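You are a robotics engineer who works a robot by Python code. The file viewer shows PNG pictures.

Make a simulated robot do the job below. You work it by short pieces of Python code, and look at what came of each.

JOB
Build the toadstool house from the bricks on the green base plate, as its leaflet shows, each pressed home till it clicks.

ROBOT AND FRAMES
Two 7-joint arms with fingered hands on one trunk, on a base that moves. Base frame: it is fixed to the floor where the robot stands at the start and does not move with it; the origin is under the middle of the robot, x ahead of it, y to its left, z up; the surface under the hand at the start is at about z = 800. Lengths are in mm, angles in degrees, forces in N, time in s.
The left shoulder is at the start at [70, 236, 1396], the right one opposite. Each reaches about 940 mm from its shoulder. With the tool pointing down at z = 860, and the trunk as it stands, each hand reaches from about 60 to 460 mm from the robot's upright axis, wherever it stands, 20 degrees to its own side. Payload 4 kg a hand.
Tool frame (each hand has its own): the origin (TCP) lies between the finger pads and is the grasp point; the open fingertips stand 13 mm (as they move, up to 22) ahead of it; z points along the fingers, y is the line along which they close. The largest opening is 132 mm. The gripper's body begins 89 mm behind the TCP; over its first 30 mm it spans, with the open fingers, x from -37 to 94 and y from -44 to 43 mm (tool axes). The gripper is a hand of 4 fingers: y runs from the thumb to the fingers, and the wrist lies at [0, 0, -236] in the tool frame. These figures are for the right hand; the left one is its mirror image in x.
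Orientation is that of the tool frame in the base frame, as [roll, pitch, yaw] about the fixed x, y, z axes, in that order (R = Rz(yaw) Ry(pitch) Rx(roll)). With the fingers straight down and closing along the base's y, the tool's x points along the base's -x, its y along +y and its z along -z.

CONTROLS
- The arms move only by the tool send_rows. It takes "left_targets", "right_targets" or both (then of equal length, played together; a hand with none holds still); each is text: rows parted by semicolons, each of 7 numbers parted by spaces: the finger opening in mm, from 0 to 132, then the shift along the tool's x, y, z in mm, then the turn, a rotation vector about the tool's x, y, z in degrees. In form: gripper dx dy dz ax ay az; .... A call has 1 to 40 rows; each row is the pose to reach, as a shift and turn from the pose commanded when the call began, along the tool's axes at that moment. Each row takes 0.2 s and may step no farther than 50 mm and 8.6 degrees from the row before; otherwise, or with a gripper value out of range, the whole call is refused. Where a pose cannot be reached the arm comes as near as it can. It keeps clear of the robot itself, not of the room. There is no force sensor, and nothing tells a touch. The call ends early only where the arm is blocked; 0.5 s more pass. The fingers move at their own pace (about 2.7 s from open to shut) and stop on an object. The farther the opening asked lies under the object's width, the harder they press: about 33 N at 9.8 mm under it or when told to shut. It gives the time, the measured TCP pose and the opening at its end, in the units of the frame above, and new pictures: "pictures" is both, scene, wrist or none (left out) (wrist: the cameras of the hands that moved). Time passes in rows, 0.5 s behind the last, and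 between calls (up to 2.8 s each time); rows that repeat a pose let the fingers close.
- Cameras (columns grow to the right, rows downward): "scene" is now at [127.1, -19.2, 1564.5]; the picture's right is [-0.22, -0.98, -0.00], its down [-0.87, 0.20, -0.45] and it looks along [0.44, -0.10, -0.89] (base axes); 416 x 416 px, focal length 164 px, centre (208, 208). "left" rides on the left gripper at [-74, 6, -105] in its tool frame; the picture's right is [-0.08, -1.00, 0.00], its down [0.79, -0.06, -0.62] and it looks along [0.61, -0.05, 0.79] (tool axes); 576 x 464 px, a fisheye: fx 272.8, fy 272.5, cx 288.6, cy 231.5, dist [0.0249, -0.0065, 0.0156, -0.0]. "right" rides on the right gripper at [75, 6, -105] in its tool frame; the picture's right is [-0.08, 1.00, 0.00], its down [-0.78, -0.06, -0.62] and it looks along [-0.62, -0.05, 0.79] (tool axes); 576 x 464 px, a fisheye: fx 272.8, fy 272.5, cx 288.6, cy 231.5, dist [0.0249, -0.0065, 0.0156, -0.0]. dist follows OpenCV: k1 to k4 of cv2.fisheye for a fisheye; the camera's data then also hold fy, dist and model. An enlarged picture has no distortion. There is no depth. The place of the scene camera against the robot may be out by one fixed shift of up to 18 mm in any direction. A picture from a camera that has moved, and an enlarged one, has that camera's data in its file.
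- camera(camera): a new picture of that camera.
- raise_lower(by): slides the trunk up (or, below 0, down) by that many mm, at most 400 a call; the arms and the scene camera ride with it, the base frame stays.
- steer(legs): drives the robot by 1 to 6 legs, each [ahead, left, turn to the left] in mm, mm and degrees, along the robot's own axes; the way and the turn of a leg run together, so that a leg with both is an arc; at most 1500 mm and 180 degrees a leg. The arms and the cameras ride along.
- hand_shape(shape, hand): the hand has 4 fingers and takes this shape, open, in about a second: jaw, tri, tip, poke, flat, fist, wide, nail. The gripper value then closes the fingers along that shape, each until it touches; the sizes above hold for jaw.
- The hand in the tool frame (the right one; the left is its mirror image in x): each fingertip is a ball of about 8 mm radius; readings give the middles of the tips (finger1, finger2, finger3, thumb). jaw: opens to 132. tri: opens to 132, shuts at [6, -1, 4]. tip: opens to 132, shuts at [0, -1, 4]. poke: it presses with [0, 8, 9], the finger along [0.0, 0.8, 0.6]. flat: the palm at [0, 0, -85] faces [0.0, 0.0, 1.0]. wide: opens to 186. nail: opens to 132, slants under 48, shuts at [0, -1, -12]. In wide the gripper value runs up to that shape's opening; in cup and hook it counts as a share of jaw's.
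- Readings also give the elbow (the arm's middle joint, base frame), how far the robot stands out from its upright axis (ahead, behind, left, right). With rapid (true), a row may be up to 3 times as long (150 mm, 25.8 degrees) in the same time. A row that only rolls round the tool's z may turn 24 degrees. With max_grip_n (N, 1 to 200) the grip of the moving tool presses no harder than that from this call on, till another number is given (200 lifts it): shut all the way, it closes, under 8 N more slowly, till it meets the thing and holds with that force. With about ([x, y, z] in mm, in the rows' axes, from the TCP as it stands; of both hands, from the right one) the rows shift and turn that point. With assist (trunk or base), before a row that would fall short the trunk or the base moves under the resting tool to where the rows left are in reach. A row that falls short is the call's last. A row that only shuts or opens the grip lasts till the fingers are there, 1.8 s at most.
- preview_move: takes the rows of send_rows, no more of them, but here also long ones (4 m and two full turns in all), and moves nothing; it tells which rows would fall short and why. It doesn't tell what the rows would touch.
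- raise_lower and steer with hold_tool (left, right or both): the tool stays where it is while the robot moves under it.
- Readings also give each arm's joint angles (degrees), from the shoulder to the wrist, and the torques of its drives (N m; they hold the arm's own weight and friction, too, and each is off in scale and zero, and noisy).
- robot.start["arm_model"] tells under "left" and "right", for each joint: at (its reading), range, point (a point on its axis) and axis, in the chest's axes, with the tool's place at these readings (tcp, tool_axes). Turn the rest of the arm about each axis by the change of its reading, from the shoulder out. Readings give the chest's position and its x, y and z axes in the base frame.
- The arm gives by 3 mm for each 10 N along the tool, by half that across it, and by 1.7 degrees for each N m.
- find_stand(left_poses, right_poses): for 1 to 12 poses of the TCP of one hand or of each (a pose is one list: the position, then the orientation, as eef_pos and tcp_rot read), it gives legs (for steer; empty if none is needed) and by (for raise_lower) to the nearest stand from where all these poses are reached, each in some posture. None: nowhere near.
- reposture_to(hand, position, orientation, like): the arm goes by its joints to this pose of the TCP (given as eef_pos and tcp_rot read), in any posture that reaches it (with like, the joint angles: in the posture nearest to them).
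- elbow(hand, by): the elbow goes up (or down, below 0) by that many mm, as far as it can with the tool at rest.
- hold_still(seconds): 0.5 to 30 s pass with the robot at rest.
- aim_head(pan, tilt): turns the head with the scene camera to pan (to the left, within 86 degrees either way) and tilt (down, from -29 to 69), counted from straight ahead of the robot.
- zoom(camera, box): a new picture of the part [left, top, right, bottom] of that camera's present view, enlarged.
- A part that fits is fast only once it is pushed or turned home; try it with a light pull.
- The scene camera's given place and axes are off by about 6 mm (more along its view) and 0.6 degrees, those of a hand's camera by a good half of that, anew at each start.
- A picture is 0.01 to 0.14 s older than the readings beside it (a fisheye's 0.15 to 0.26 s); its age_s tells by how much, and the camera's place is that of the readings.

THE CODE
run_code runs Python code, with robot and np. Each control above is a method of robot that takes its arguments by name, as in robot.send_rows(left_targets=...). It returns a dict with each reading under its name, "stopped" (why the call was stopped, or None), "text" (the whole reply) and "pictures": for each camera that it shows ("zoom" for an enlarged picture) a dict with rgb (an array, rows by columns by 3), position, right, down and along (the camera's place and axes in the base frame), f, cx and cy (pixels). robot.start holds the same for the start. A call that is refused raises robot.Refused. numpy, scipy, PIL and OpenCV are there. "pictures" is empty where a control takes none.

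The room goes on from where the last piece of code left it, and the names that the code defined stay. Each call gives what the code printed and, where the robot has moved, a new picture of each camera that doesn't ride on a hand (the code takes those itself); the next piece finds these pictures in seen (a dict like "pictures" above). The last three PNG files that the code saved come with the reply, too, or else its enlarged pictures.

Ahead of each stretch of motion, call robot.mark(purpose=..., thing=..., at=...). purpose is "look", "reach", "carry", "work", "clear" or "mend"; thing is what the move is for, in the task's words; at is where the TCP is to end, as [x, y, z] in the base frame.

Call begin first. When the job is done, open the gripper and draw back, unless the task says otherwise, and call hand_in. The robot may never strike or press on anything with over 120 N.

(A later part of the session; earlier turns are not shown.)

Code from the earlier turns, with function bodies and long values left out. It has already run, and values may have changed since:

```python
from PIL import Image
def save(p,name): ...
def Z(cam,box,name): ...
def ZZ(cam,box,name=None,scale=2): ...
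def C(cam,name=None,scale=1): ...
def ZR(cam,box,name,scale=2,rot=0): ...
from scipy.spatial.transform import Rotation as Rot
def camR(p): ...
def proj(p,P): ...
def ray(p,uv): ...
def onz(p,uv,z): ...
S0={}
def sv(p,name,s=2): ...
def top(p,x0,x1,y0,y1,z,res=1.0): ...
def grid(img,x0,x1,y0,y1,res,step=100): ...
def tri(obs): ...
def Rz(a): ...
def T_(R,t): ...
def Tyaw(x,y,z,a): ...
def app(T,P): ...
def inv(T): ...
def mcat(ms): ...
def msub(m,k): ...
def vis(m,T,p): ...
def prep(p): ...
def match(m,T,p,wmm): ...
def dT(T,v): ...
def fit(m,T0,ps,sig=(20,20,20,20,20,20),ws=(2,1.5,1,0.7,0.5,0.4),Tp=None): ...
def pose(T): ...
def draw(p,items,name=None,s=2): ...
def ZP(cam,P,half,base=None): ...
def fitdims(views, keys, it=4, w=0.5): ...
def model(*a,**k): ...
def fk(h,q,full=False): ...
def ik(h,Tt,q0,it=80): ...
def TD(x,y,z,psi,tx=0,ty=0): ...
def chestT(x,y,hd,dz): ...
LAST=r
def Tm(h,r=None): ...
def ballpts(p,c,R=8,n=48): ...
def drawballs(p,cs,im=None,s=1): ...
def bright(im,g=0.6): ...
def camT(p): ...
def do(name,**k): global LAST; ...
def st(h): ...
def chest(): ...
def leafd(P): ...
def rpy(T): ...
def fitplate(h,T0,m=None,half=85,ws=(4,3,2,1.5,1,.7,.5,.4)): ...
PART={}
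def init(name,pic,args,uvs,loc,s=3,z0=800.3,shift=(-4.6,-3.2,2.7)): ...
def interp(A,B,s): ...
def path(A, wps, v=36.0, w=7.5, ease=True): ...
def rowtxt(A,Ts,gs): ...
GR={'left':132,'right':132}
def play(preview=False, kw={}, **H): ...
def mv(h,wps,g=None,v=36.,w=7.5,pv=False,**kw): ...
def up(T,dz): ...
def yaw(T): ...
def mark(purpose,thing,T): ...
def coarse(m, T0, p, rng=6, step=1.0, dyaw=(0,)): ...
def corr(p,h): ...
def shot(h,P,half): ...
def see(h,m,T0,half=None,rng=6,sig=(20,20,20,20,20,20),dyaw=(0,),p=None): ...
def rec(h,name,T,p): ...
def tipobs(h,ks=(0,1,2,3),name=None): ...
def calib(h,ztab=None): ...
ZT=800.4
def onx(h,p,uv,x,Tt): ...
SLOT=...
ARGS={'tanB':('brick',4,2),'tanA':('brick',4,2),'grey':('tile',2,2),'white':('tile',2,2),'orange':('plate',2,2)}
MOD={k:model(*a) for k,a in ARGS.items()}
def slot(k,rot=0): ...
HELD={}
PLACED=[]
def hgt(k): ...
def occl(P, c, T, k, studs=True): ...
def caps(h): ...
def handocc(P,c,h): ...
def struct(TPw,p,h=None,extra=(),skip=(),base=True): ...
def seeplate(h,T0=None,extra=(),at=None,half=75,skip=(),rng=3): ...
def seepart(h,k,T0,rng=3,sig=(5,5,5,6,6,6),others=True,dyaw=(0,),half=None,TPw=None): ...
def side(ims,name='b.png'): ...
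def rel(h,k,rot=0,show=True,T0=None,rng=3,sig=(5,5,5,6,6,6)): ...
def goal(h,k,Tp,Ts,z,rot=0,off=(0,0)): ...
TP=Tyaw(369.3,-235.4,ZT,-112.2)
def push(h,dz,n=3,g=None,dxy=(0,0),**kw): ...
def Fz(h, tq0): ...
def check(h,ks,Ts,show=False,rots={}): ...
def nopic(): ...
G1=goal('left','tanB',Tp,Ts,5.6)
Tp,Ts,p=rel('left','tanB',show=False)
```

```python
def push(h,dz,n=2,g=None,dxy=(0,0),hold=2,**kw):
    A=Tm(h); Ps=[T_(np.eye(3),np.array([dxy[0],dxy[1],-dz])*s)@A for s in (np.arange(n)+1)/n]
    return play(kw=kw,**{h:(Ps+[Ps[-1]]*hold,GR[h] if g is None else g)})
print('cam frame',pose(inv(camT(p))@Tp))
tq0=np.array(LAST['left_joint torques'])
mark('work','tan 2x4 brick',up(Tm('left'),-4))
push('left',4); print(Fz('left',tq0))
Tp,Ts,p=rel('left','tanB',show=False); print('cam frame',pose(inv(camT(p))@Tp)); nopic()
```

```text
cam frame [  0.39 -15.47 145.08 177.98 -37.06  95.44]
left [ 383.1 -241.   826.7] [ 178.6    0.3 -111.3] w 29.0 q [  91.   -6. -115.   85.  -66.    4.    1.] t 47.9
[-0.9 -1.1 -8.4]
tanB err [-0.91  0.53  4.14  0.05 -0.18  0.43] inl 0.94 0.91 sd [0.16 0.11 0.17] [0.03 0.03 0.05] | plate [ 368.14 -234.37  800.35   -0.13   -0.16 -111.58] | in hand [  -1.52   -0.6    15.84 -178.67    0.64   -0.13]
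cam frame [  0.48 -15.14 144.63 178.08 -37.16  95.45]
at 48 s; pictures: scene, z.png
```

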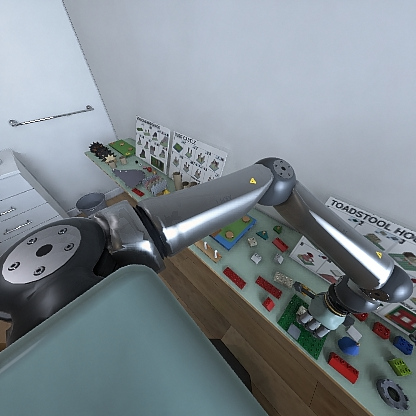

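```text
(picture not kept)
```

```python
def fine(h,k,Tp,Ts,z,rot=0,off=(0,0),tilt=0.7,extra=0,hold=2,n=1):
    e=inv(Ts@slot(k,rot))@Tp; pe=pose(e)
    want=T_(Rot.from_euler('xyz',[pe[3]*(1-tilt),pe[4]*(1-tilt),0],degrees=True).as_matrix(),[off[0],off[1],z+extra])
    G=Ts@slot(k,rot)@want@inv(Tp)@Tm(h)
    Ps=[interp(Tm(h),G,(i+1)/n) for i in range(n)]
    return play(**{h:(Ps+[G]*hold,GR[h])})
A=Tm('left'); G=goal('left','tanB',Tp,Ts,4.14)
play(left=([up(A,6),up(G,6),up(G,6),up(G,6)],18))
Tp,Ts,p=rel('left','tanB',show=False); nopic()
```

```text
left [ 383.1 -241.1  826.5] [ 178.6    0.4 -111.9] w 28.7 q [  92.   -7. -115.   85.  -65.    5.    2.] t 48.8
tanB err [-0.02 -0.1   4.02 -0.55  0.15 -0.16] inl 0.94 0.9 sd [0.15 0.11 0.17] [0.03 0.03 0.05] | plate [ 367.92 -235.72  799.57    0.05   -0.13 -111.46] | in hand [   0.63   -0.2    16.49 -179.09    0.39   -0.27]
at 49 s; pictures: scene, z.png
```

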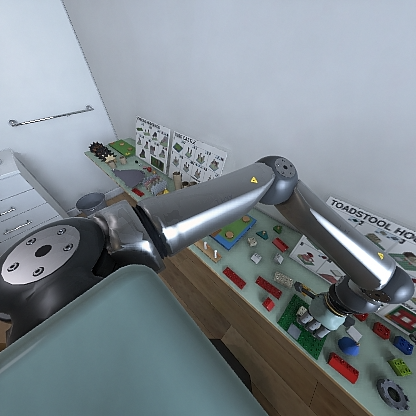

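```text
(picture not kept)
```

```python
tq0=np.array(LAST['left_joint torques'])
push('left',9,n=3); print(Fz('left',tq0))
Tp,Ts,p=rel('left','tanB',show=False,T0=up(Ts@slot('tanB'),1.5)); print('cam frame',pose(inv(camT(p))@Tp)); nopic()
```

```text
left [ 382.5 -243.2  826.3] [ 178.6    0.3 -111.8] w 28.9 q [  91.   -7. -116.   84.  -65.    5.    1.] t 50.0
[  1.   -1.9 -14.9]
tanB err [ 0.04 -0.06  2.85 -0.48  0.31 -0.02] inl 0.96 0.91 sd [0.16 0.11 0.17] [0.03 0.03 0.05] | plate [ 368.54 -235.3   800.34    0.01   -0.22 -111.38] | in hand [  -2.18   -0.45   16.71 -179.07    0.22   -0.39]
cam frame [  0.48 -15.11 144.25 177.56 -37.61  95.38]
at 50 s; pictures: scene, z.png
```

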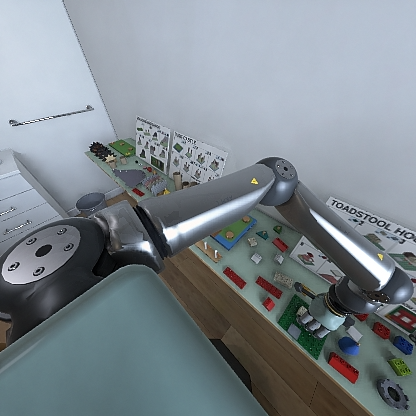

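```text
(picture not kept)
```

```python
push('left',8,n=3); print(Fz('left',tq0),LAST['left_fingertips'])
Tp,Ts,p=rel('left','tanB',show=False,T0=up(Ts@slot('tanB'),1.2)); print('cam frame',pose(inv(camT(p))@Tp)); nopic()
```

```text
left [ 383.9 -242.2  822.9] [ 178.9    0.2 -111.8] w 30.4 q [  91.   -7. -116.   84.  -64.    5.    1.] t 51.1
[ -2.    1.2 -24.1] [[-22.7, 21.7, 4.6], [0.1, 21.9, 4.5], [23.1, 22.2, 5.1], [-0.3, -21.2, 2.2]]
tanB err [-0.01  0.05  1.6   1.96  0.83 -0.03] inl 0.96 0.91 sd [0.15 0.1  0.16] [0.03 0.03 0.05] | plate [ 368.36 -236.6   801.38   -0.07   -0.11 -111.44] | in hand [   0.49    0.19   13.54 -177.01   -0.52   -0.34]
cam frame [ -0.35 -14.98 143.74 179.75 -38.29  95.44]
at 51 s; pictures: scene, z.png
```

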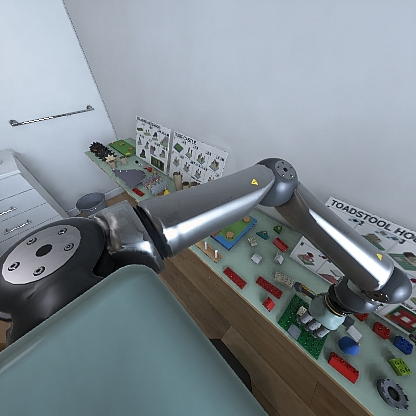

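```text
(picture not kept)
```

```python
push('left',7,n=3); print(Fz('left',tq0),LAST['left_fingertips'])
Tp,Ts,p=rel('left','tanB',show=False,T0=up(Ts@slot('tanB'),.8)); print('cam frame',pose(inv(camT(p))@Tp)); nopic()
```

```text
left [ 384.1 -242.3  822.7] [ 178.9    0.1 -111.8] w 30.6 q [  91.   -7. -116.   84.  -64.    5.    1.] t 52.2
[ -0.4  -2.2 -41.5] [[-22.7, 21.7, 4.6], [-0.6, 22.6, 4.7], [23.4, 20.9, 4.3], [-0.3, -21.2, 2.2]]
tanB err [ 0.03  0.01  1.47  2.09  0.78 -0.03] inl 0.95 0.92 sd [0.15 0.1  0.16] [0.03 0.03 0.05] | plate [ 368.36 -236.54  801.41   -0.04   -0.1  -111.45] | in hand [   0.44    0.47   13.44 -176.85   -0.57   -0.33]
cam frame [ -0.69 -14.9  143.6  179.86 -38.27  95.47]
at 52 s; pictures: scene, z.png
```

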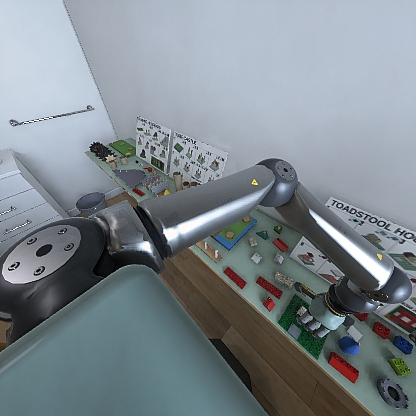

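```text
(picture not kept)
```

```python
A=Tm('left'); o=20
Ps=[up(A,o-8),up(A,o),up(A,o),up(A,o+10),up(A,o+26),up(A,o+26),up(A,o+26),up(A,o+21),up(A,o+15),up(A,o+10),up(A,o+6),up(A,o+6),up(A,o+6)]
gs=[18,18,40,40,40,40,1,1,1,1,1,1,1]
Ps=Ps[:5]+Ps[6:];gs=gs[:5]+gs[6:]
play(left=(Ps,gs)); print(Fz('left',tq0),LAST['left_fingertips'])
Tp,Ts,p=rel('left','tanB',show=True,T0=up(Ts@slot('tanB'),.6),rng=1.5)
```

```text
left [ 384.3 -243.   841.3] [ 178.7    0.  -112. ] w 0.0 q [  92.   -6. -114.   86.  -66.    5.    1.] t 57.9
[  0.8   0.  -22. ] [[-23.2, 2.5, 4.7], [-0.2, 3.5, 4.8], [22.8, 1.7, 3.6], [0.0, -8.5, 3.3]]
tanB err [-1.75  1.42  3.5   0.48  1.25  1.74] inl 0.49 0.94 sd [0.28 0.37 0.46] [0.03 0.03 0.08] | plate [ 365.67 -236.85  800.23   -0.05   -0.28 -111.45] | in hand [  -0.69    1.46   31.24 -178.28   -0.91   -2.31]
at 58 s; pictures: scene, b.png
```

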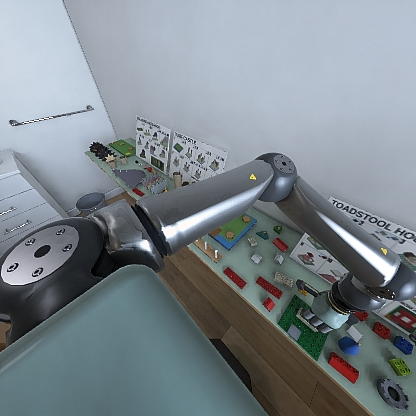

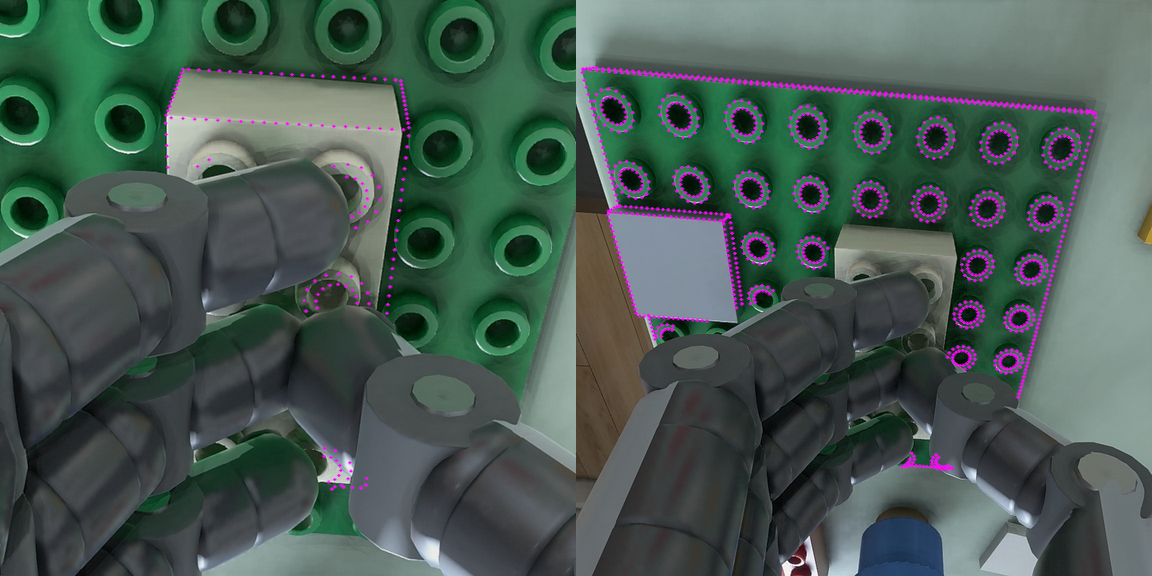

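```python
check('left',['tanB','grey'],Ts,show=True)
```

```text
check tanB dz 0.04 tilt 0.0 -0.0 inl 0.89 n 127 sd 0.32
  check grey dz 0.10 tilt 0.7 0.4 inl 0.97 n 115 sd 0.13
at 58 s; pictures: c.png
```

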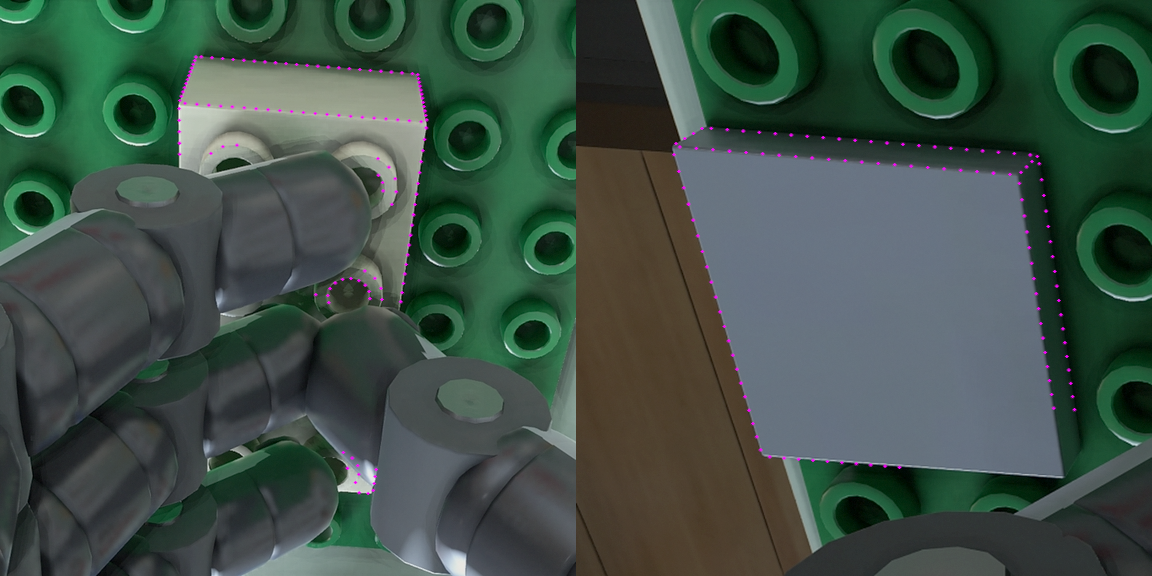

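```python
PLACED.append('tanB')
def mv(h,wps,g=None,v=36.,w=7.5,hold=0,off=0,pre=[],**kw):
    # off: how far the commanded pose lies under the measured one (after a press)
    if not isinstance(wps,list): wps=[wps]
    A=Tm(h); Ps=list(pre)+path(pre[-1] if pre else A,wps,v,w); Ps=Ps+[Ps[-1]]*hold; Ps=[up(T,off) for T in Ps]
    gs=[GR[h] if g is None else g]*len(Ps) if not isinstance(g,list) else (g+[g[-1]]*len(Ps))[:len(Ps)]
    H={h:(Ps,gs)}
    t=robot.preview_move(**{h+'_targets':rowtxt(A,Ps,gs)})['text']
    if not t.startswith('every'): print(t); raise RuntimeError('not in reach')
    return play(kw=kw,**H)
T1=PART['tan1']['T']; Th=TD(T1[0,3],T1[1,3],868,yaw(T1)+90)
A=Tm('left'); mark('clear','tan 2x4 brick',Th)
mv('left',[up(A,25),TD(430,-180,905,62)],g=40,off=12.5)
mark('reach','tan 2x2 brick',Th)
do('hand_shape',shape='tip',hand='left')
mv('left',[up(interp(Tm('left'),Th,.8),15),Th],g=34,hold=2)
print(LAST['left_fingertips'])
r=do('aim_head',pan=-45,tilt=50)
Image.fromarray(r['pictures']['scene']['rgb']).resize((1248,1248),Image.LANCZOS).save('a.png')
pl=C('left','b.png',2)
```

```text
left [ 429.7 -177.6  907.7] [ 179.6    0.3 -118. ] w 38.7 q [ 101.    7. -112.   99.  -69.    8.   -5.] t 59.5
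left [606.5  -4.8 867.5] [ 180.     0.  -140.4] w 34.3 q [ 103.   30. -127.   90.  -59.   11.  -59.] t 63.2
[[-22.8, 102.9, -10.2], [-0.9, 25.0, 4.8], [22.6, 101.4, -11.1], [-0.3, -26.4, 3.8]]
at 65 s; pictures: scene, a.png, b.png
```

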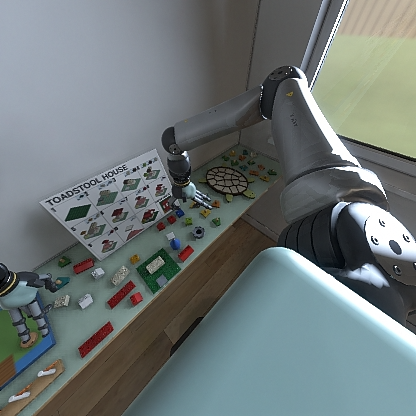

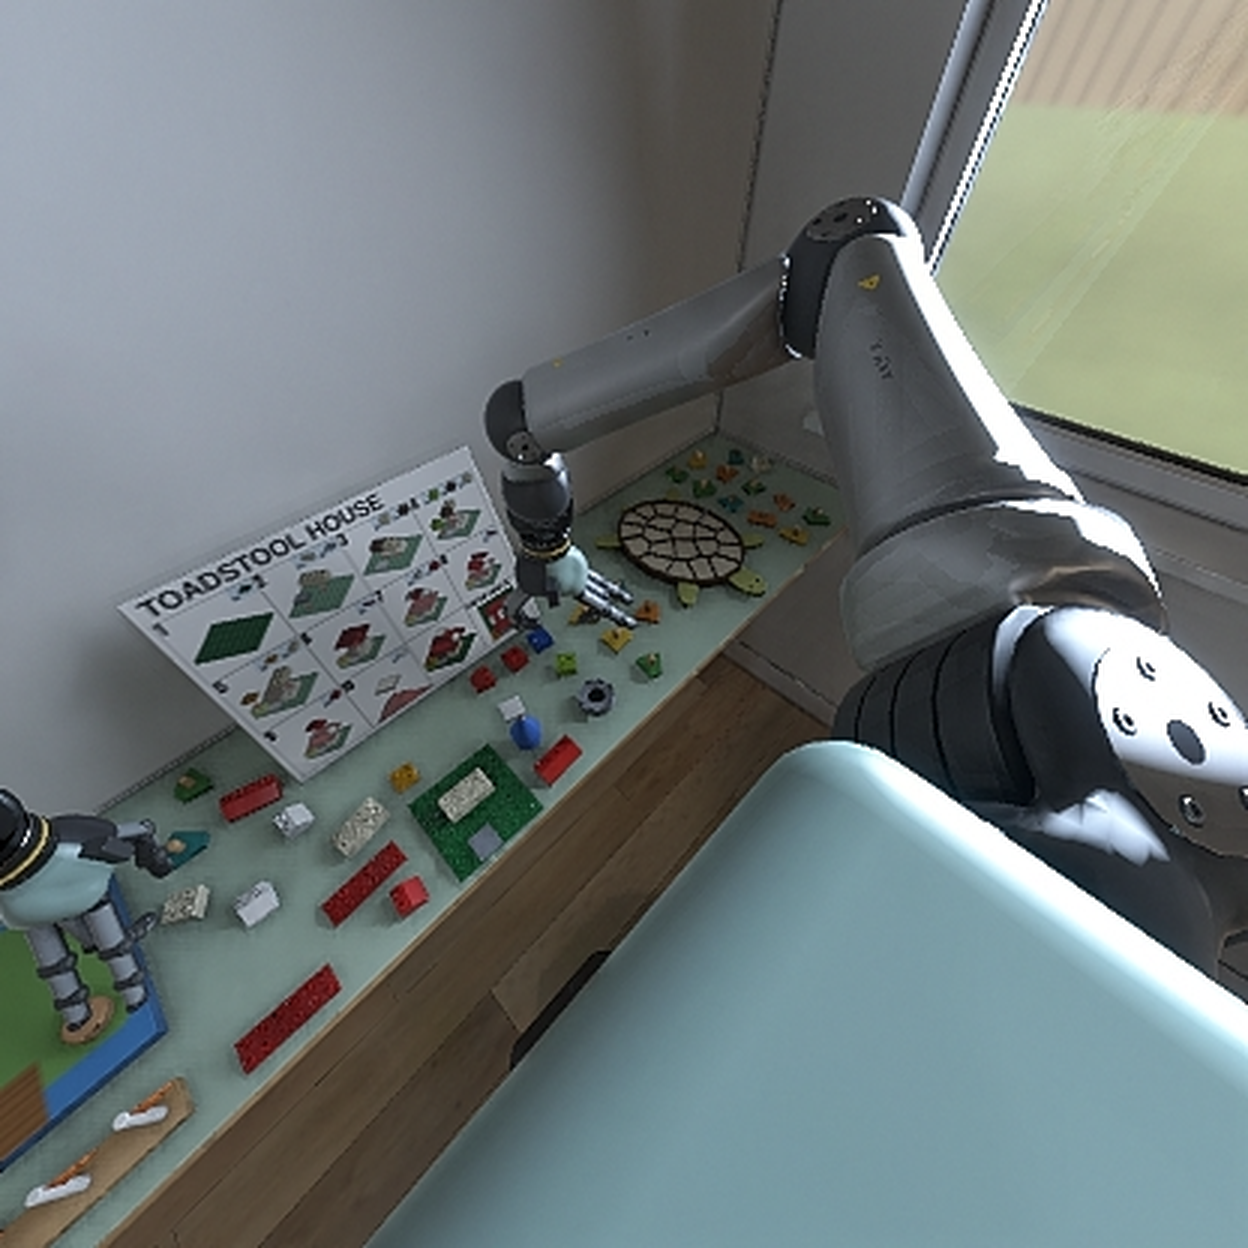

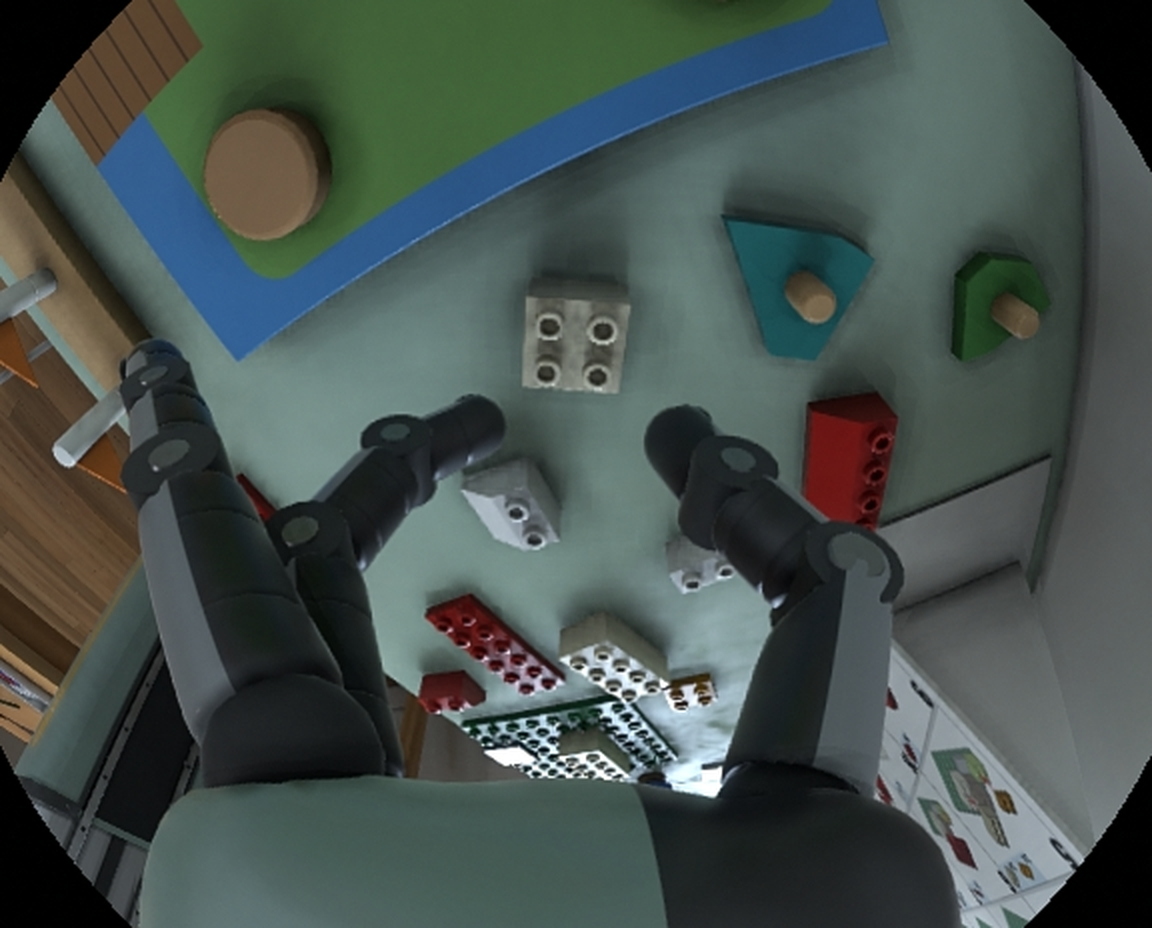

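```python
S0['r1']=ZZ('scene',[215,130,285,200],'a.png',3)
S0['r2']=ZZ('scene',[125,140,195,210],'c.png',2)
T1,inf,p=see('left',MOD['tan1'],PART['tan1']['T']); print(pose(T1),inf['inl']); rec('left','tan1',T1,p)
for nm in('R1','W1'):
    T,inf,p=see('left',PART[nm]['m'],PART[nm]['T']); print(nm,pose(T),inf['inl'])
draw(p,[(PART[nm]['m'],T)],'b.png',1)
```

```text
[607.75  -3.12 799.94  -0.19  -0.13 -50.48] 0.95
R1 [ 644.59 -124.48  800.13   -0.02   -0.11 -124.24] 0.62
W1 [ 530.88  -39.33  798.27   -2.45   -0.78 -113.08] 0.59
at 65 s; pictures: a.png, c.png, b.png
```

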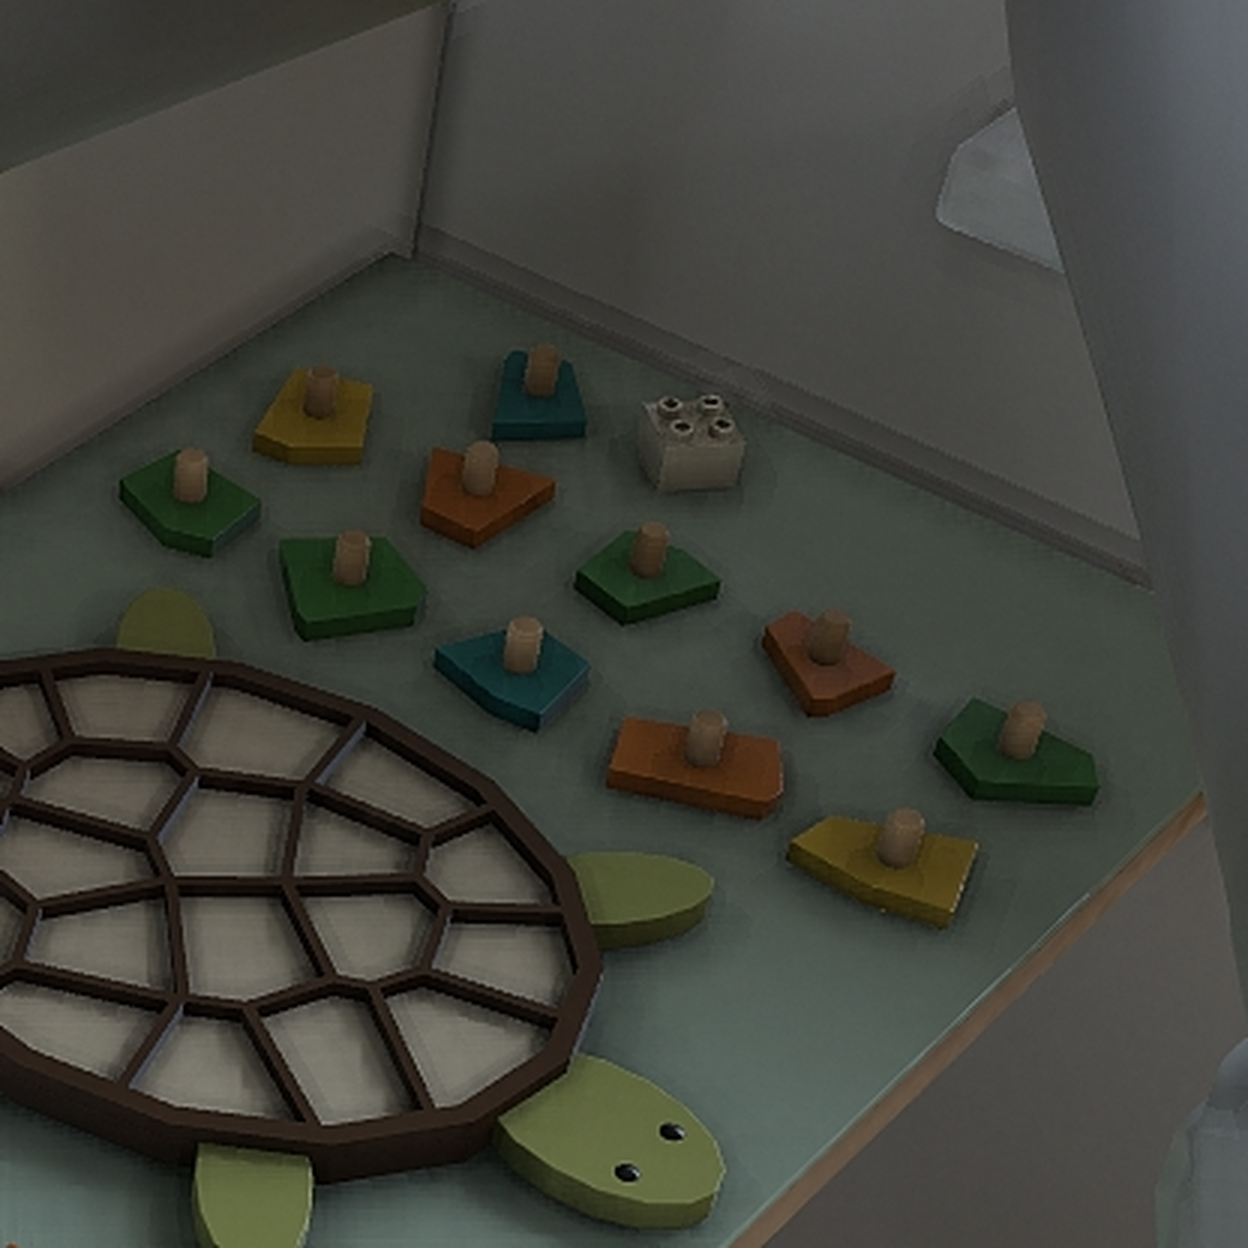

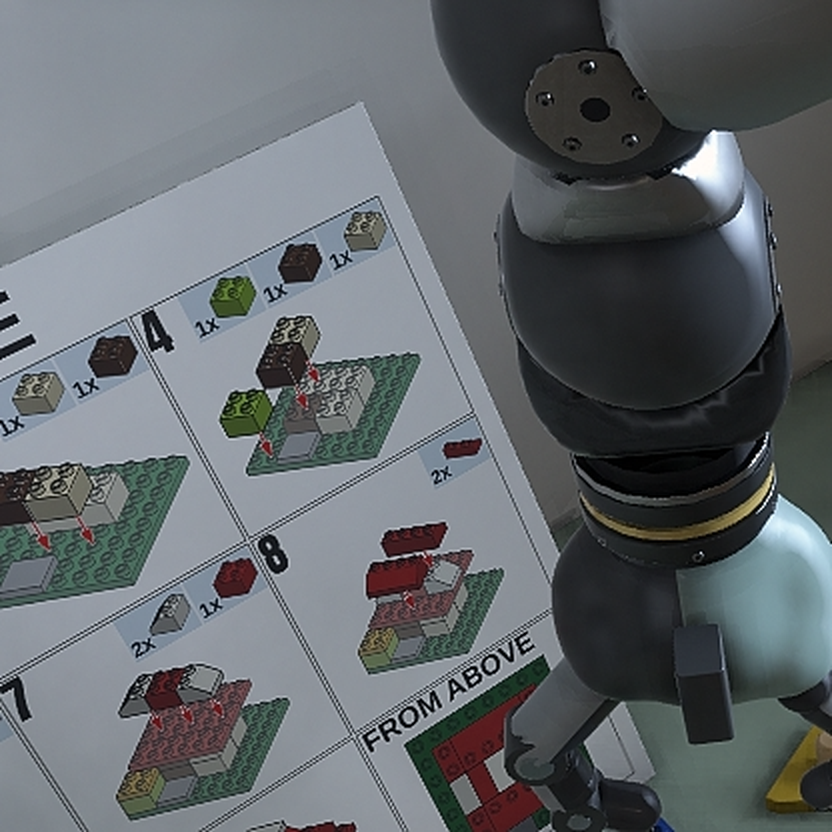

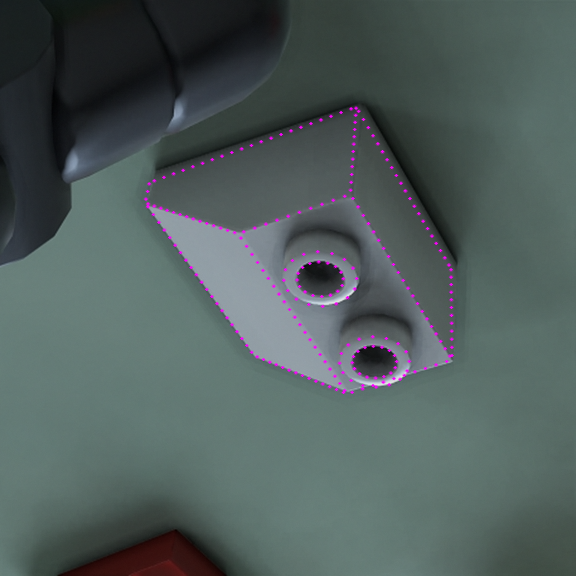

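```python
vs=[[('slope',2,2),T,p]]; fitdims(vs,['lip'],it=8,w=1.0)
for k in MOD: MOD[k]=model(*ARGS[k])
for k in PART: PART[k]['m']=model(*PART[k]['args'])
Tg=TD(T1[0,3],T1[1,3],T1[2,3]+19.2+12.8,yaw(T1)+90)
mark('reach','tan 2x2 brick',Tg)
A=Tm('left'); Ps=path(A,[up(Tg,10),Tg],v=12)
play(left=(Ps+[Tg,Tg,Tg],[25]*(len(Ps)+1)+[6,6]),kw=dict(max_grip_n=12))
print(LAST['left_fingertips'])
HELD['left']=inv(Tm('left'))@T1
Tp,i1,p1_,m1=seepart('left','tan1',T1); print(pose(Tp),i1['inl'],pose(inv(Tm('left'))@Tp)); im1=draw(p1_,[(m1,Tp)],s=1)
mark('carry','tan 2x2 brick',up(TP@slot('tan1'),32))
A=Tm('left'); play(left=([up(A,3),up(A,9),up(A,17),up(A,22),up(A,22),up(A,22)],6)); print(LAST['left_fingertips'])
Tp,i1,p1_,m1=seepart('left','tan1',Tm('left')@HELD['left']); print(pose(Tp),i1['inl'],pose(inv(Tm('left'))@Tp)); side([im1,draw(p1_,[(m1,Tp)],s=1)])
```

```text
{'lip': (np.float64(7.39), np.float64(0.15))}
('slope', 2, 2) [ 533.25  -38.58  799.35    0.46    0.08 -113.42]
left [607.   -4.4 832.2] [ 179.9    0.  -140.4] w 13.2 q [  99.   29. -127.   88.  -57.    9.  -60.] t 67.7
[[-22.7, 98.8, -8.8], [0.1, 15.7, 6.2], [22.8, 97.7, -8.0], [1.1, -15.3, 4.7]]
[606.45  -2.88 800.51  -0.39  -0.11 -50.59] 0.89 [ -0.54   1.47  31.69 179.61   0.21 -89.81]
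left [609.3  -2.4 853. ] [ 180.     0.  -140.4] w 11.6 q [ 101.   30. -126.   89.  -59.   10.  -60.] t 69.3
[[-23.2, 78.2, 4.2], [0.1, 15.7, 6.2], [23.1, 82.5, 1.9], [0.6, -14.7, 3.8]]
[608.6   -2.46 819.72   0.55   0.4  -50.19] 0.75 [   0.58    0.4    33.28 -179.45   -0.4   -90.21]
at 69 s; pictures: scene, b.png
```

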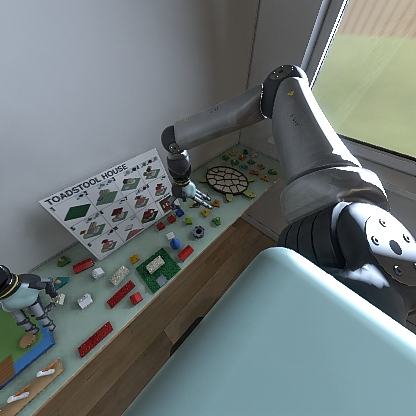

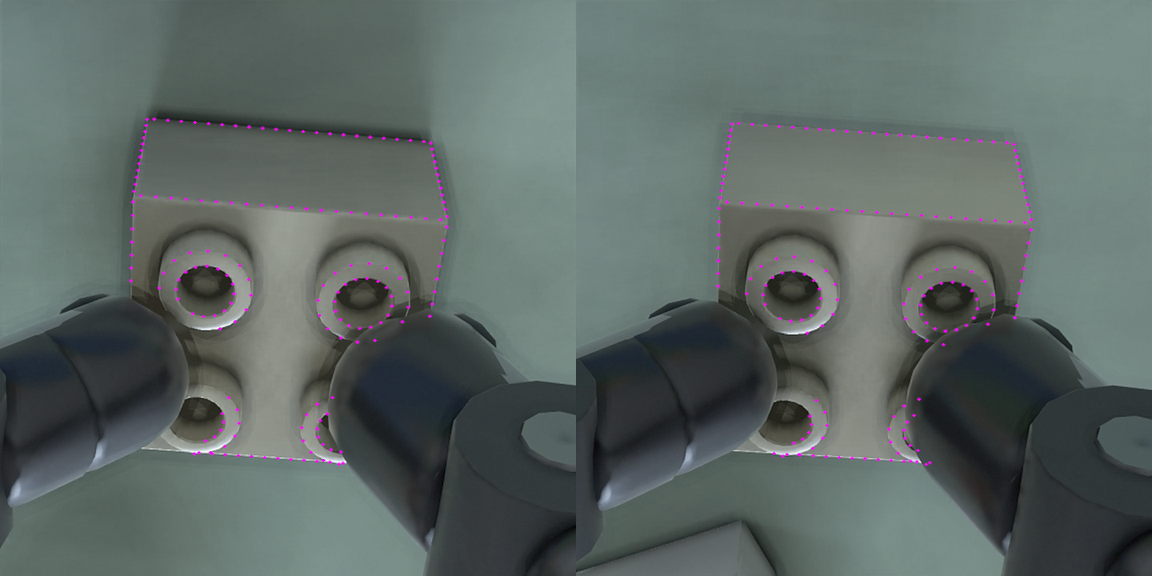

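```python
HELD['left']=inv(Tm('left'))@Tp
def best_rot(h,k,psi,rots=(0,90,180,270)):
    c=[(abs((yaw(TP@slot(k,r)@inv(HELD[h]))-180-psi+180)%360-180),r) for r in rots]; return min(c)[1]
def hoverpose(h,k,rot,z,off=(0,0)): return TP@T_(np.eye(3),[off[0],off[1],z])@slot(k,rot)@inv(HELD[h])
def goal(h,k,Tp,Ts,z,rot=0,off=(0,0),tilt=0.8):
    e=pose(inv(Ts@slot(k,rot))@Tp); want=T_(Rot.from_euler('xyz',[e[3]*(1-tilt),e[4]*(1-tilt),0],degrees=True).as_matrix(),[0,0,0])
    return Ts@T_(np.eye(3),[off[0],off[1],z])@slot(k,rot)@want@inv(Tp)@Tm(h)
def rel(h,k,rot=0,show=True,T0=None,rng=2.5,sig=(5,5,5,6,6,6),dyaw=(0,)):
    Tp,i1,p1_,m1=seepart(h,k,Tm(h)@HELD[h] if T0 is None else T0,rng=rng,sig=sig,dyaw=dyaw)
    Ts,i2,p2_,m2=seeplate(h,extra=[(k,Tp)],at=0.5*slot(k)[:3,3]+[0,0,5])
    if T0 is None: HELD[h]=inv(Tm(h))@Tp
    e=inv(Ts@Tyaw(*slot(k)[:3,3],0))@Tp@Tyaw(0,0,0,-SLOT[k][3]-rot)
    print(k,'err(i,j,z,tilt,yaw)',pose(e),'inl',i1['inl'],i2['inl'],'sd',i1['sd'][:3],'| plate',pose(Ts)[[0,1,2,5]],'| cam',pose(inv(camT(p1_))@Tp)[:3])
    if show: side([draw(p1_,[(m1,Tp)],s=1),draw(p2_,[(m2,Ts)],s=1)])
    else: nopic()
    return Tp,Ts,p2_
TP=Tyaw(368.5,-235.7,ZT,-111.8)
rot=best_rot('left','tan1',68); Th=hoverpose('left','tan1',rot,10,(0,-4)); print(rot,pose(Th))
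A=Tm('left'); mark('carry','tan 2x2 brick',Th)
mv('left',[up(interp(A,Th,.1),25),up(interp(A,Th,.88),30),up(Th,14),Th],hold=2,v=32)
print(LAST['left_fingertips'])
r=do('aim_head',pan=0,tilt=58)
Tp,Ts,p=rel('left','tan1',rot)
```

```text
90 [ 344.48 -242.36  850.08 -179.6    -0.55 -112.01]
left [ 342.1 -243.7  850.3] [-179.5   -0.6 -112.2] w 11.7 q [  92.   -6. -110.   94.  -69.    0.    9.] t 72.8
[[-22.9, 77.7, 3.9], [0.1, 15.7, 6.2], [23.4, 82.1, 1.8], [0.6, -14.7, 3.8]]
tan1 err(i,j,z,tilt,yaw) [-0.52 -3.51 10.99 -0.15  0.41 -0.98] inl 0.86 0.94 sd [0.21 0.26 0.36] | plate [ 367.51 -236.12  800.27 -111.23] | cam [  0.95 -25.17 157.01]
at 74 s; pictures: scene, b.png
```

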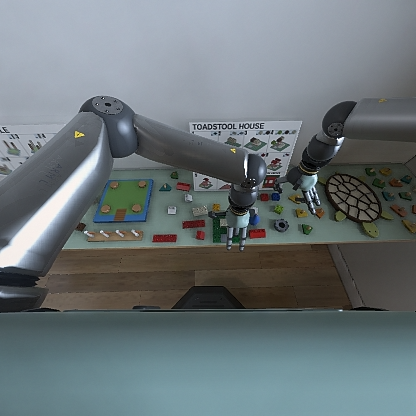

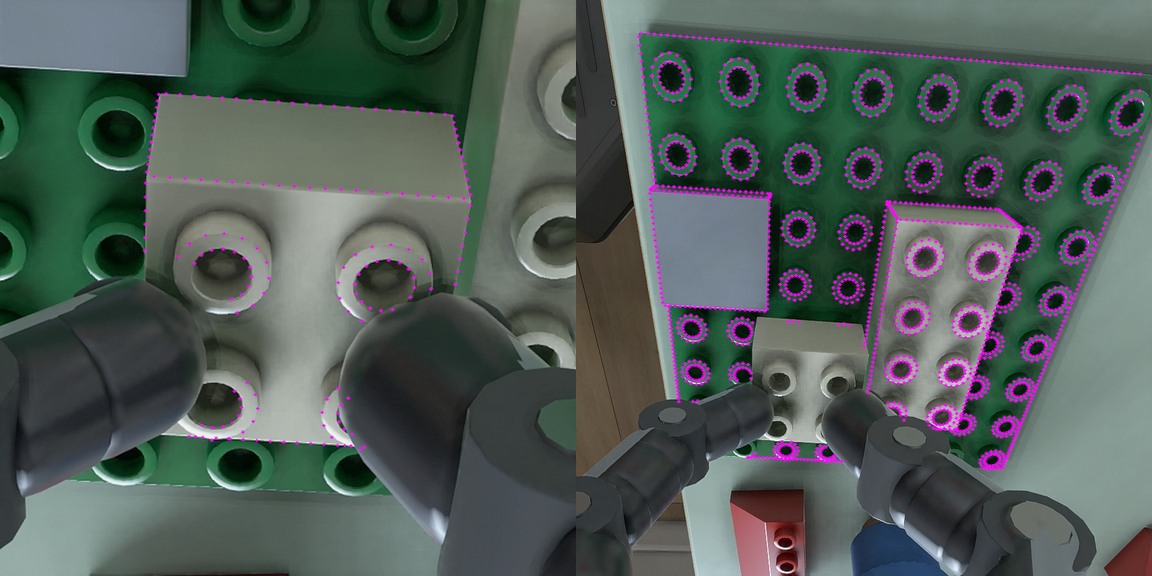

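```python
def errs(k,rot,Tp,Ts): return pose(inv(Ts@Tyaw(*slot(k)[:3,3],0))@Tp@Tyaw(0,0,0,-SLOT[k][3]-rot))
def align(h,k,rot,Tp,Ts,z=5.2,tol=0.25,n=3,off=(0,0),sig=(5,5,5,6,6,6)):
    L=8*max(ARGS[k][1:])
    for it in range(n):
        e=errs(k,rot,Tp,Ts)
        if max(abs(e[0]-off[0]),abs(e[1]-off[1]))<tol and abs(np.radians(e[5]))*L<tol and abs(e[2]-z)<1.2: break
        G=goal(h,k,Tp,Ts,z,rot,off); d=np.linalg.norm(G[:3,3]-Tm(h)[:3,3]); m=int(np.ceil(d/4))
        play(**{h:([interp(Tm(h),G,(i+1)/m) for i in range(m)]+[G]*2,GR[h])})
        Tp,Ts,p=rel(h,k,rot,show=False,sig=sig)
    return Tp,Ts
Tp,Ts=align('left','tan1',rot,Tp,Ts)
```

```text
left [ 345.4 -245.4  845. ] [-179.2   -0.9 -111.2] w 11.7 q [  92.   -6. -110.   93.  -69.   -1.    9.] t 75.1
tan1 err(i,j,z,tilt,yaw) [ 0.71 -1.12  5.04  0.17  0.05  0.03] inl 0.89 0.93 sd [0.21 0.26 0.36] | plate [ 366.45 -236.58  800.37 -111.24] | cam [  0.92 -25.25 157.27]
left [ 347.  -245.7  843.8] [-179.2   -0.9 -111.2] w 11.8 q [  92.   -6. -110.   93.  -69.   -1.    9.] t 75.8
tan1 err(i,j,z,tilt,yaw) [-0.26  0.39  5.56  0.47  0.12 -0.02] inl 0.83 0.92 sd [0.25 0.28 0.39] | plate [ 366.85 -236.66  801.34 -111.09] | cam [  1.04 -25.21 156.98]
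left [ 347.5 -244.6  844.2] [-179.7   -1.  -111.2] w 11.7 q [  91.   -6. -110.   92.  -69.   -0.    8.] t 76.5
tan1 err(i,j,z,tilt,yaw) [-0.43  0.28  4.6  -0.06  0.18  0.01] inl 0.85 0.92 sd [0.25 0.28 0.39] | plate [ 367.7  -235.31  801.24 -111.14] | cam [  1.05 -25.23 157.  ]
at 77 s; pictures: scene, z.png
```

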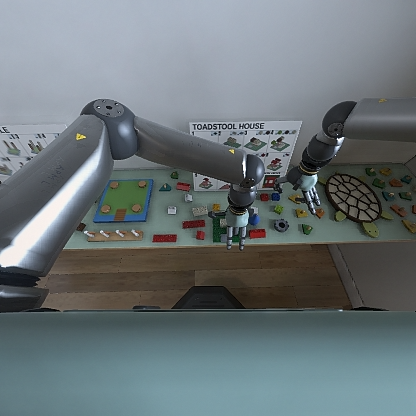

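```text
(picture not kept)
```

```python
def wxy(Ts,ij): return (Ts[:3,:3]@np.array([ij[0],ij[1],0.]))[:2]
tq0=np.array(LAST['left_joint torques']); e=errs('tan1',rot,Tp,Ts)
mark('work','tan 2x2 brick',up(Tm('left'),-4))
push('left',3.5,n=2,dxy=wxy(Ts,-e[:2])); print(Fz('left',tq0))
Tp,Ts,p=rel('left','tan1',rot,show=False)
```

```text
left [ 346.3 -245.4  841.4] [-179.6   -0.9 -111.3] w 11.7 q [  91.   -6. -110.   92.  -69.   -0.    8.] t 77.4
[-0.1 -2.1 -5.6]
tan1 err(i,j,z,tilt,yaw) [ 0.04 -0.14  3.11 -0.26  0.51 -0.1 ] inl 0.87 0.91 sd [0.21 0.26 0.36] | plate [ 368.29 -236.27  800.05 -111.07] | cam [  1.02 -25.32 157.15]
at 77 s; pictures: scene, z.png
```

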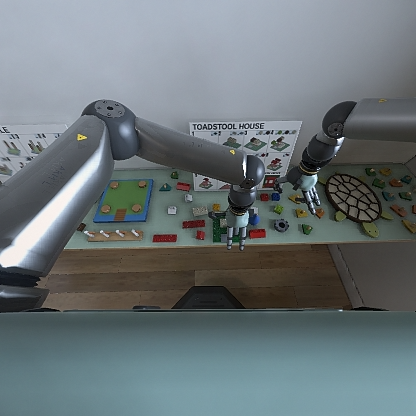

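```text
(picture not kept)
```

```python
push('left',11,n=3); print(Fz('left',tq0),LAST['left_fingertips'])
Tp,Ts,p=rel('left','tan1',rot,show=False,T0=up(Ts@slot('tan1',rot),.5),rng=0,sig=(.1,.1,3,2,2,.2))
```

```text
left [ 345.9 -245.6  839.5] [-179.3   -1.1 -111.3] w 12.5 q [  91.   -6. -111.   92.  -68.   -1.    8.] t 78.5
[  3.7  -4.8 -26.7] [[-22.9, 77.7, 3.9], [0.3, 15.8, 6.1], [23.4, 82.1, 1.8], [-0.6, -15.0, 3.5]]
tan1 err(i,j,z,tilt,yaw) [-0.04  1.15  0.36  3.38  0.15  0.03] inl 0.59 0.92 sd [0.09 0.1  0.27] | plate [ 367.12 -235.85  800.34 -111.01] | cam [  2.01 -24.73 156.59]
at 79 s; pictures: scene, z.png
```

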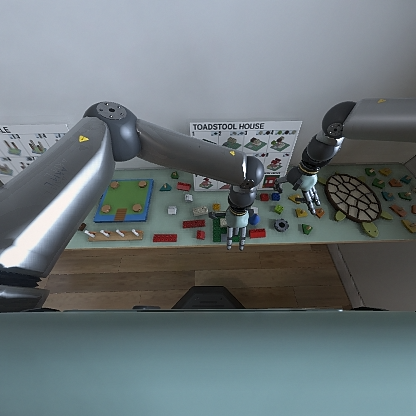

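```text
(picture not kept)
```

```python
def state(h,k,rot=0,zs=(0,1.2,2.6,4.2),show=True):
    Ts,i2,p2_,m2=seeplate(h,extra=[(k,up(TP@slot(k,rot),1))],at=0.5*slot(k)[:3,3]+[0,0,5])
    T0=Ts@slot(k,rot); m=MOD[k]; p=shot(h,app(T0,[0,0,hgt(k)/2+2]),0.55*np.linalg.norm(m['P'].max(0)-m['P'].min(0))+3)
    Pw=app(T0,m['P']); ok=~handocc(Pw,p['position'],h)
    for k2 in PLACED:
        if k2!=k: ok&=~occl(Pw,p['position'],Ts@slot(k2),k2,studs=False)
    m=msub(m,ok); best=None
    for z in zs:
        T,inf=fit(m,up(T0,z),p,sig=(.15,.15,3,3,3,.3),ws=(.8,.6,.5,.4,.3))
        if best is None or inf['inl']>best[1]['inl']: best=(T,inf)
    T,inf=best; print(k,'state(i,j,z,tilt,yaw)',errs(k,rot,T,Ts),'inl',inf['inl'],i2['inl'],'sd',inf['sd'][2:5])
    if show: side([draw(p,[(m,T)],s=1)])
    else: nopic()
    return T,Ts
Tp,Ts=state('left','tan1',rot)
```

```text
tan1 state(i,j,z,tilt,yaw) [ 0.   -0.04  0.19  0.44 -0.12  0.02] inl 0.89 0.92 sd [0.27 0.34 0.32]
at 79 s; pictures: b.png
```

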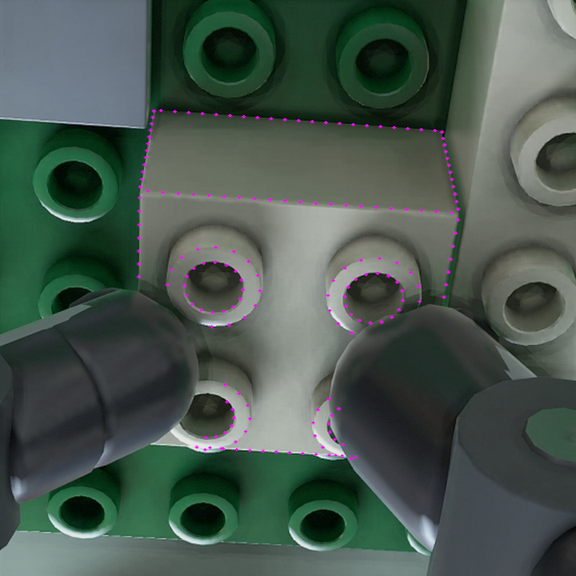

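```python
A=Tm('left'); o=10
mark('clear','tan 2x2 brick',up(A,25))
play(left=([up(A,o-2),up(A,o+1),up(A,o+8),up(A,o+20),up(A,o+26),up(A,o+26),up(A,o+26)],[18,19,22,34,40,40,40]))
PLACED.append('tan1')
Ts,i2,p2_,m2=seeplate('left'); print(pose(Ts)); check('left',['tan1','tanB','grey'],Ts,show=True)
```

```text
left [ 347.5 -244.5  866.3] [-179.7   -1.  -111.2] w 39.5 q [  93.   -5. -108.   94.  -71.    1.    9.] t 80.1
[ 367.23 -235.96  801.04    0.02   -0.11 -111.02]
  check tan1 dz -0.02 tilt 0.5 -0.0 inl 0.95 n 257 sd 0.18
  check tanB dz -0.06 tilt 0.0 0.0 inl 0.94 n 416 sd 0.14
  check grey dz -0.20 tilt -1.6 1.1 inl 0.99 n 113 sd 0.27
at 80 s; pictures: scene, c.png
```

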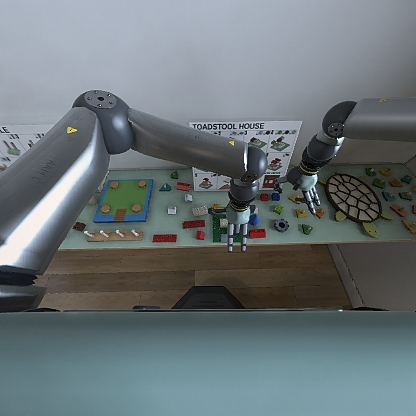

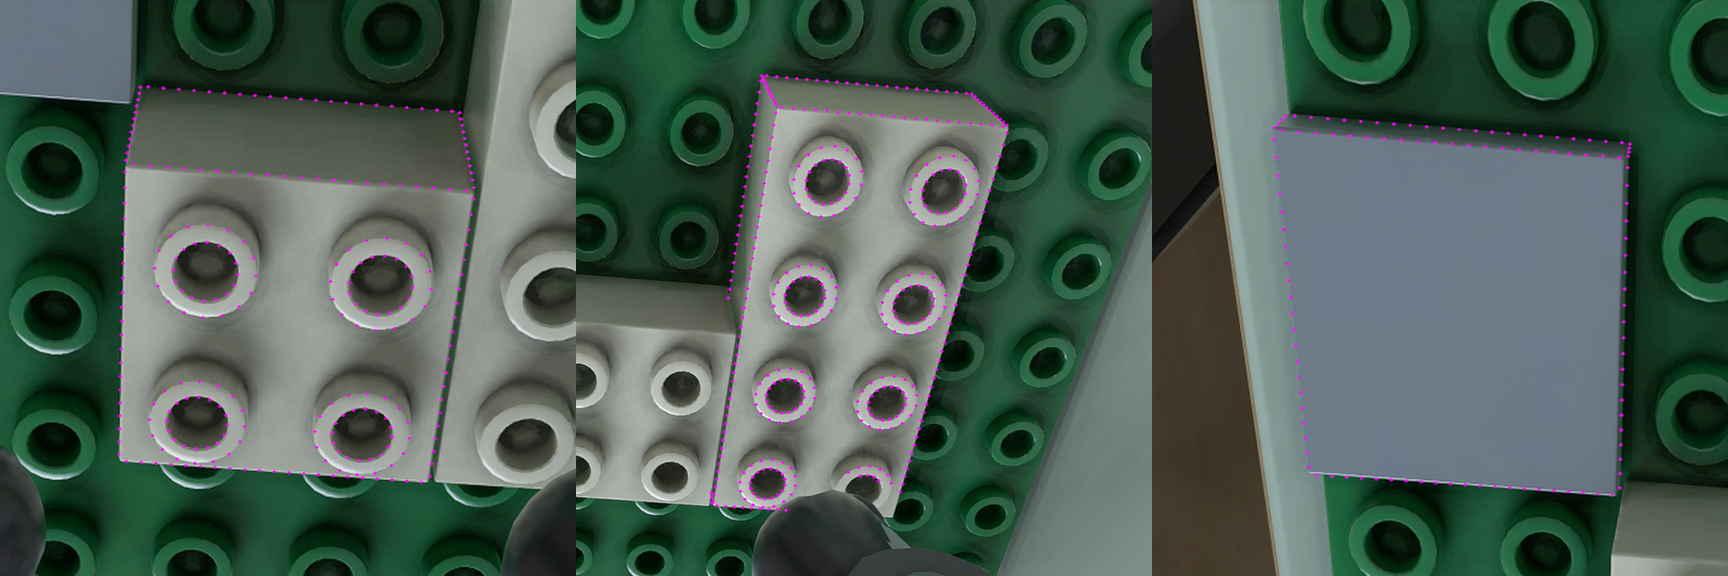

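```python
TP=Tyaw(368.0,-235.8,ZT,-111.4)
def conv(uv,box,s,pic):
    o=np.array(box[:2])+np.array(uv,float)/s*(box[2]-box[0])/416; return proj(pic,robot.start['pictures']['scene']['position']+1000*ray(robot.start['pictures']['scene'],o))
init('br1','l1',('brick',2,2),conv([(219,738),(224,782)],[100,145,200,245],3,S0['l1']),[(-8,8),(8,-8)],s=1,shift=(-2.3,-2.4,0))
init('br2','l2',('brick',2,2),conv([(1062,637),(1088,659)],[0,130,110,240],3,S0['l2']),[(-8,8),(8,-8)],s=1,shift=(-2.3,-2.4,0))
init('P3','l2',('plate',6,2),conv([(402,860),(554,897)],[0,130,110,240],3,S0['l2']),[(-40,8),(40,-8)],s=1,shift=(-2.3,-2.4,0))
init('br1b','h1',('brick',2,2),[(626,1059),(689,1093)],[(-8,8),(8,-8)],shift=(0,0,0))
init('br2b','h1',('brick',2,2),[(613,635),(676,641)],[(-8,8),(8,-8)],shift=(0,0,0))
init('tan2','r1',('brick',2,2),[(670,404),(722,426)],[(-8,8),(8,-8)],shift=(0,0,0))
def shelf(P): return app(inv(Tyaw(0,0,0,-20)),P).round(0)
for nm,uv in [('corner',(415,262)),('wall mid',(760,415)),('wall front',(1147,590)),('edge',(1200,795)),('edge2',(725,1245)),('back',(10,490))]:
    P=onz(S0['r1'],np.array(uv)/3,800.3); print(nm,P.round(),shelf(P))
for k in('tan2','br1','br2','P3'): print(k,shelf(PART[k]['T'][:3,3]))
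print(shelf(TP[:3,3]))
side([draw(S0['l1'],[(MOD['br1'],T_(np.eye(3),[2.3,2.4,0])@PART['br1']['T'])],s=1.5),draw(S0['l2'],[(MOD['br1'],T_(np.eye(3),[2.3,2.4,0])@PART['br2']['T']),(MOD['Pf'],T_(np.eye(3),[2.3,2.4,0])@PART['P3']['T'])],s=1.5)])
```

```text
br1 [ 597.09  345.4   800.3  -124.17] 0.45
br2 [743.65 470.1  800.3  -98.9 ] 0.32
P3 [ 682.84  733.65  800.3  -104.42] 0.28
br1b [606.99 359.26 800.3  -34.5 ] 0.55
br2b [755.93 485.29 800.3   -8.75] 0.33
tan2 [  209.36 -1175.98   800.3   -149.86] 0.33
corner [  354. -1283.   800.] [  771. -1085.   800.]
wall mid [  190. -1225.   800.] [  598. -1086.   800.]
wall front [   28. -1166.   800.] [  425. -1086.   800.]
edge [   -8. -1047.   800.] [ 351. -987.  800.]
edge2 [  95. -765.  800.] [ 351. -686.  800.]
back [  448. -1051.   800.] [ 781. -834.  800.]
tan2 [  599. -1033.   800.]
br1 [443. 529. 800.]
br2 [538. 696. 800.]
P3 [391. 923. 800.]
[426. -96. 800.]
at 80 s; pictures: b.png
```

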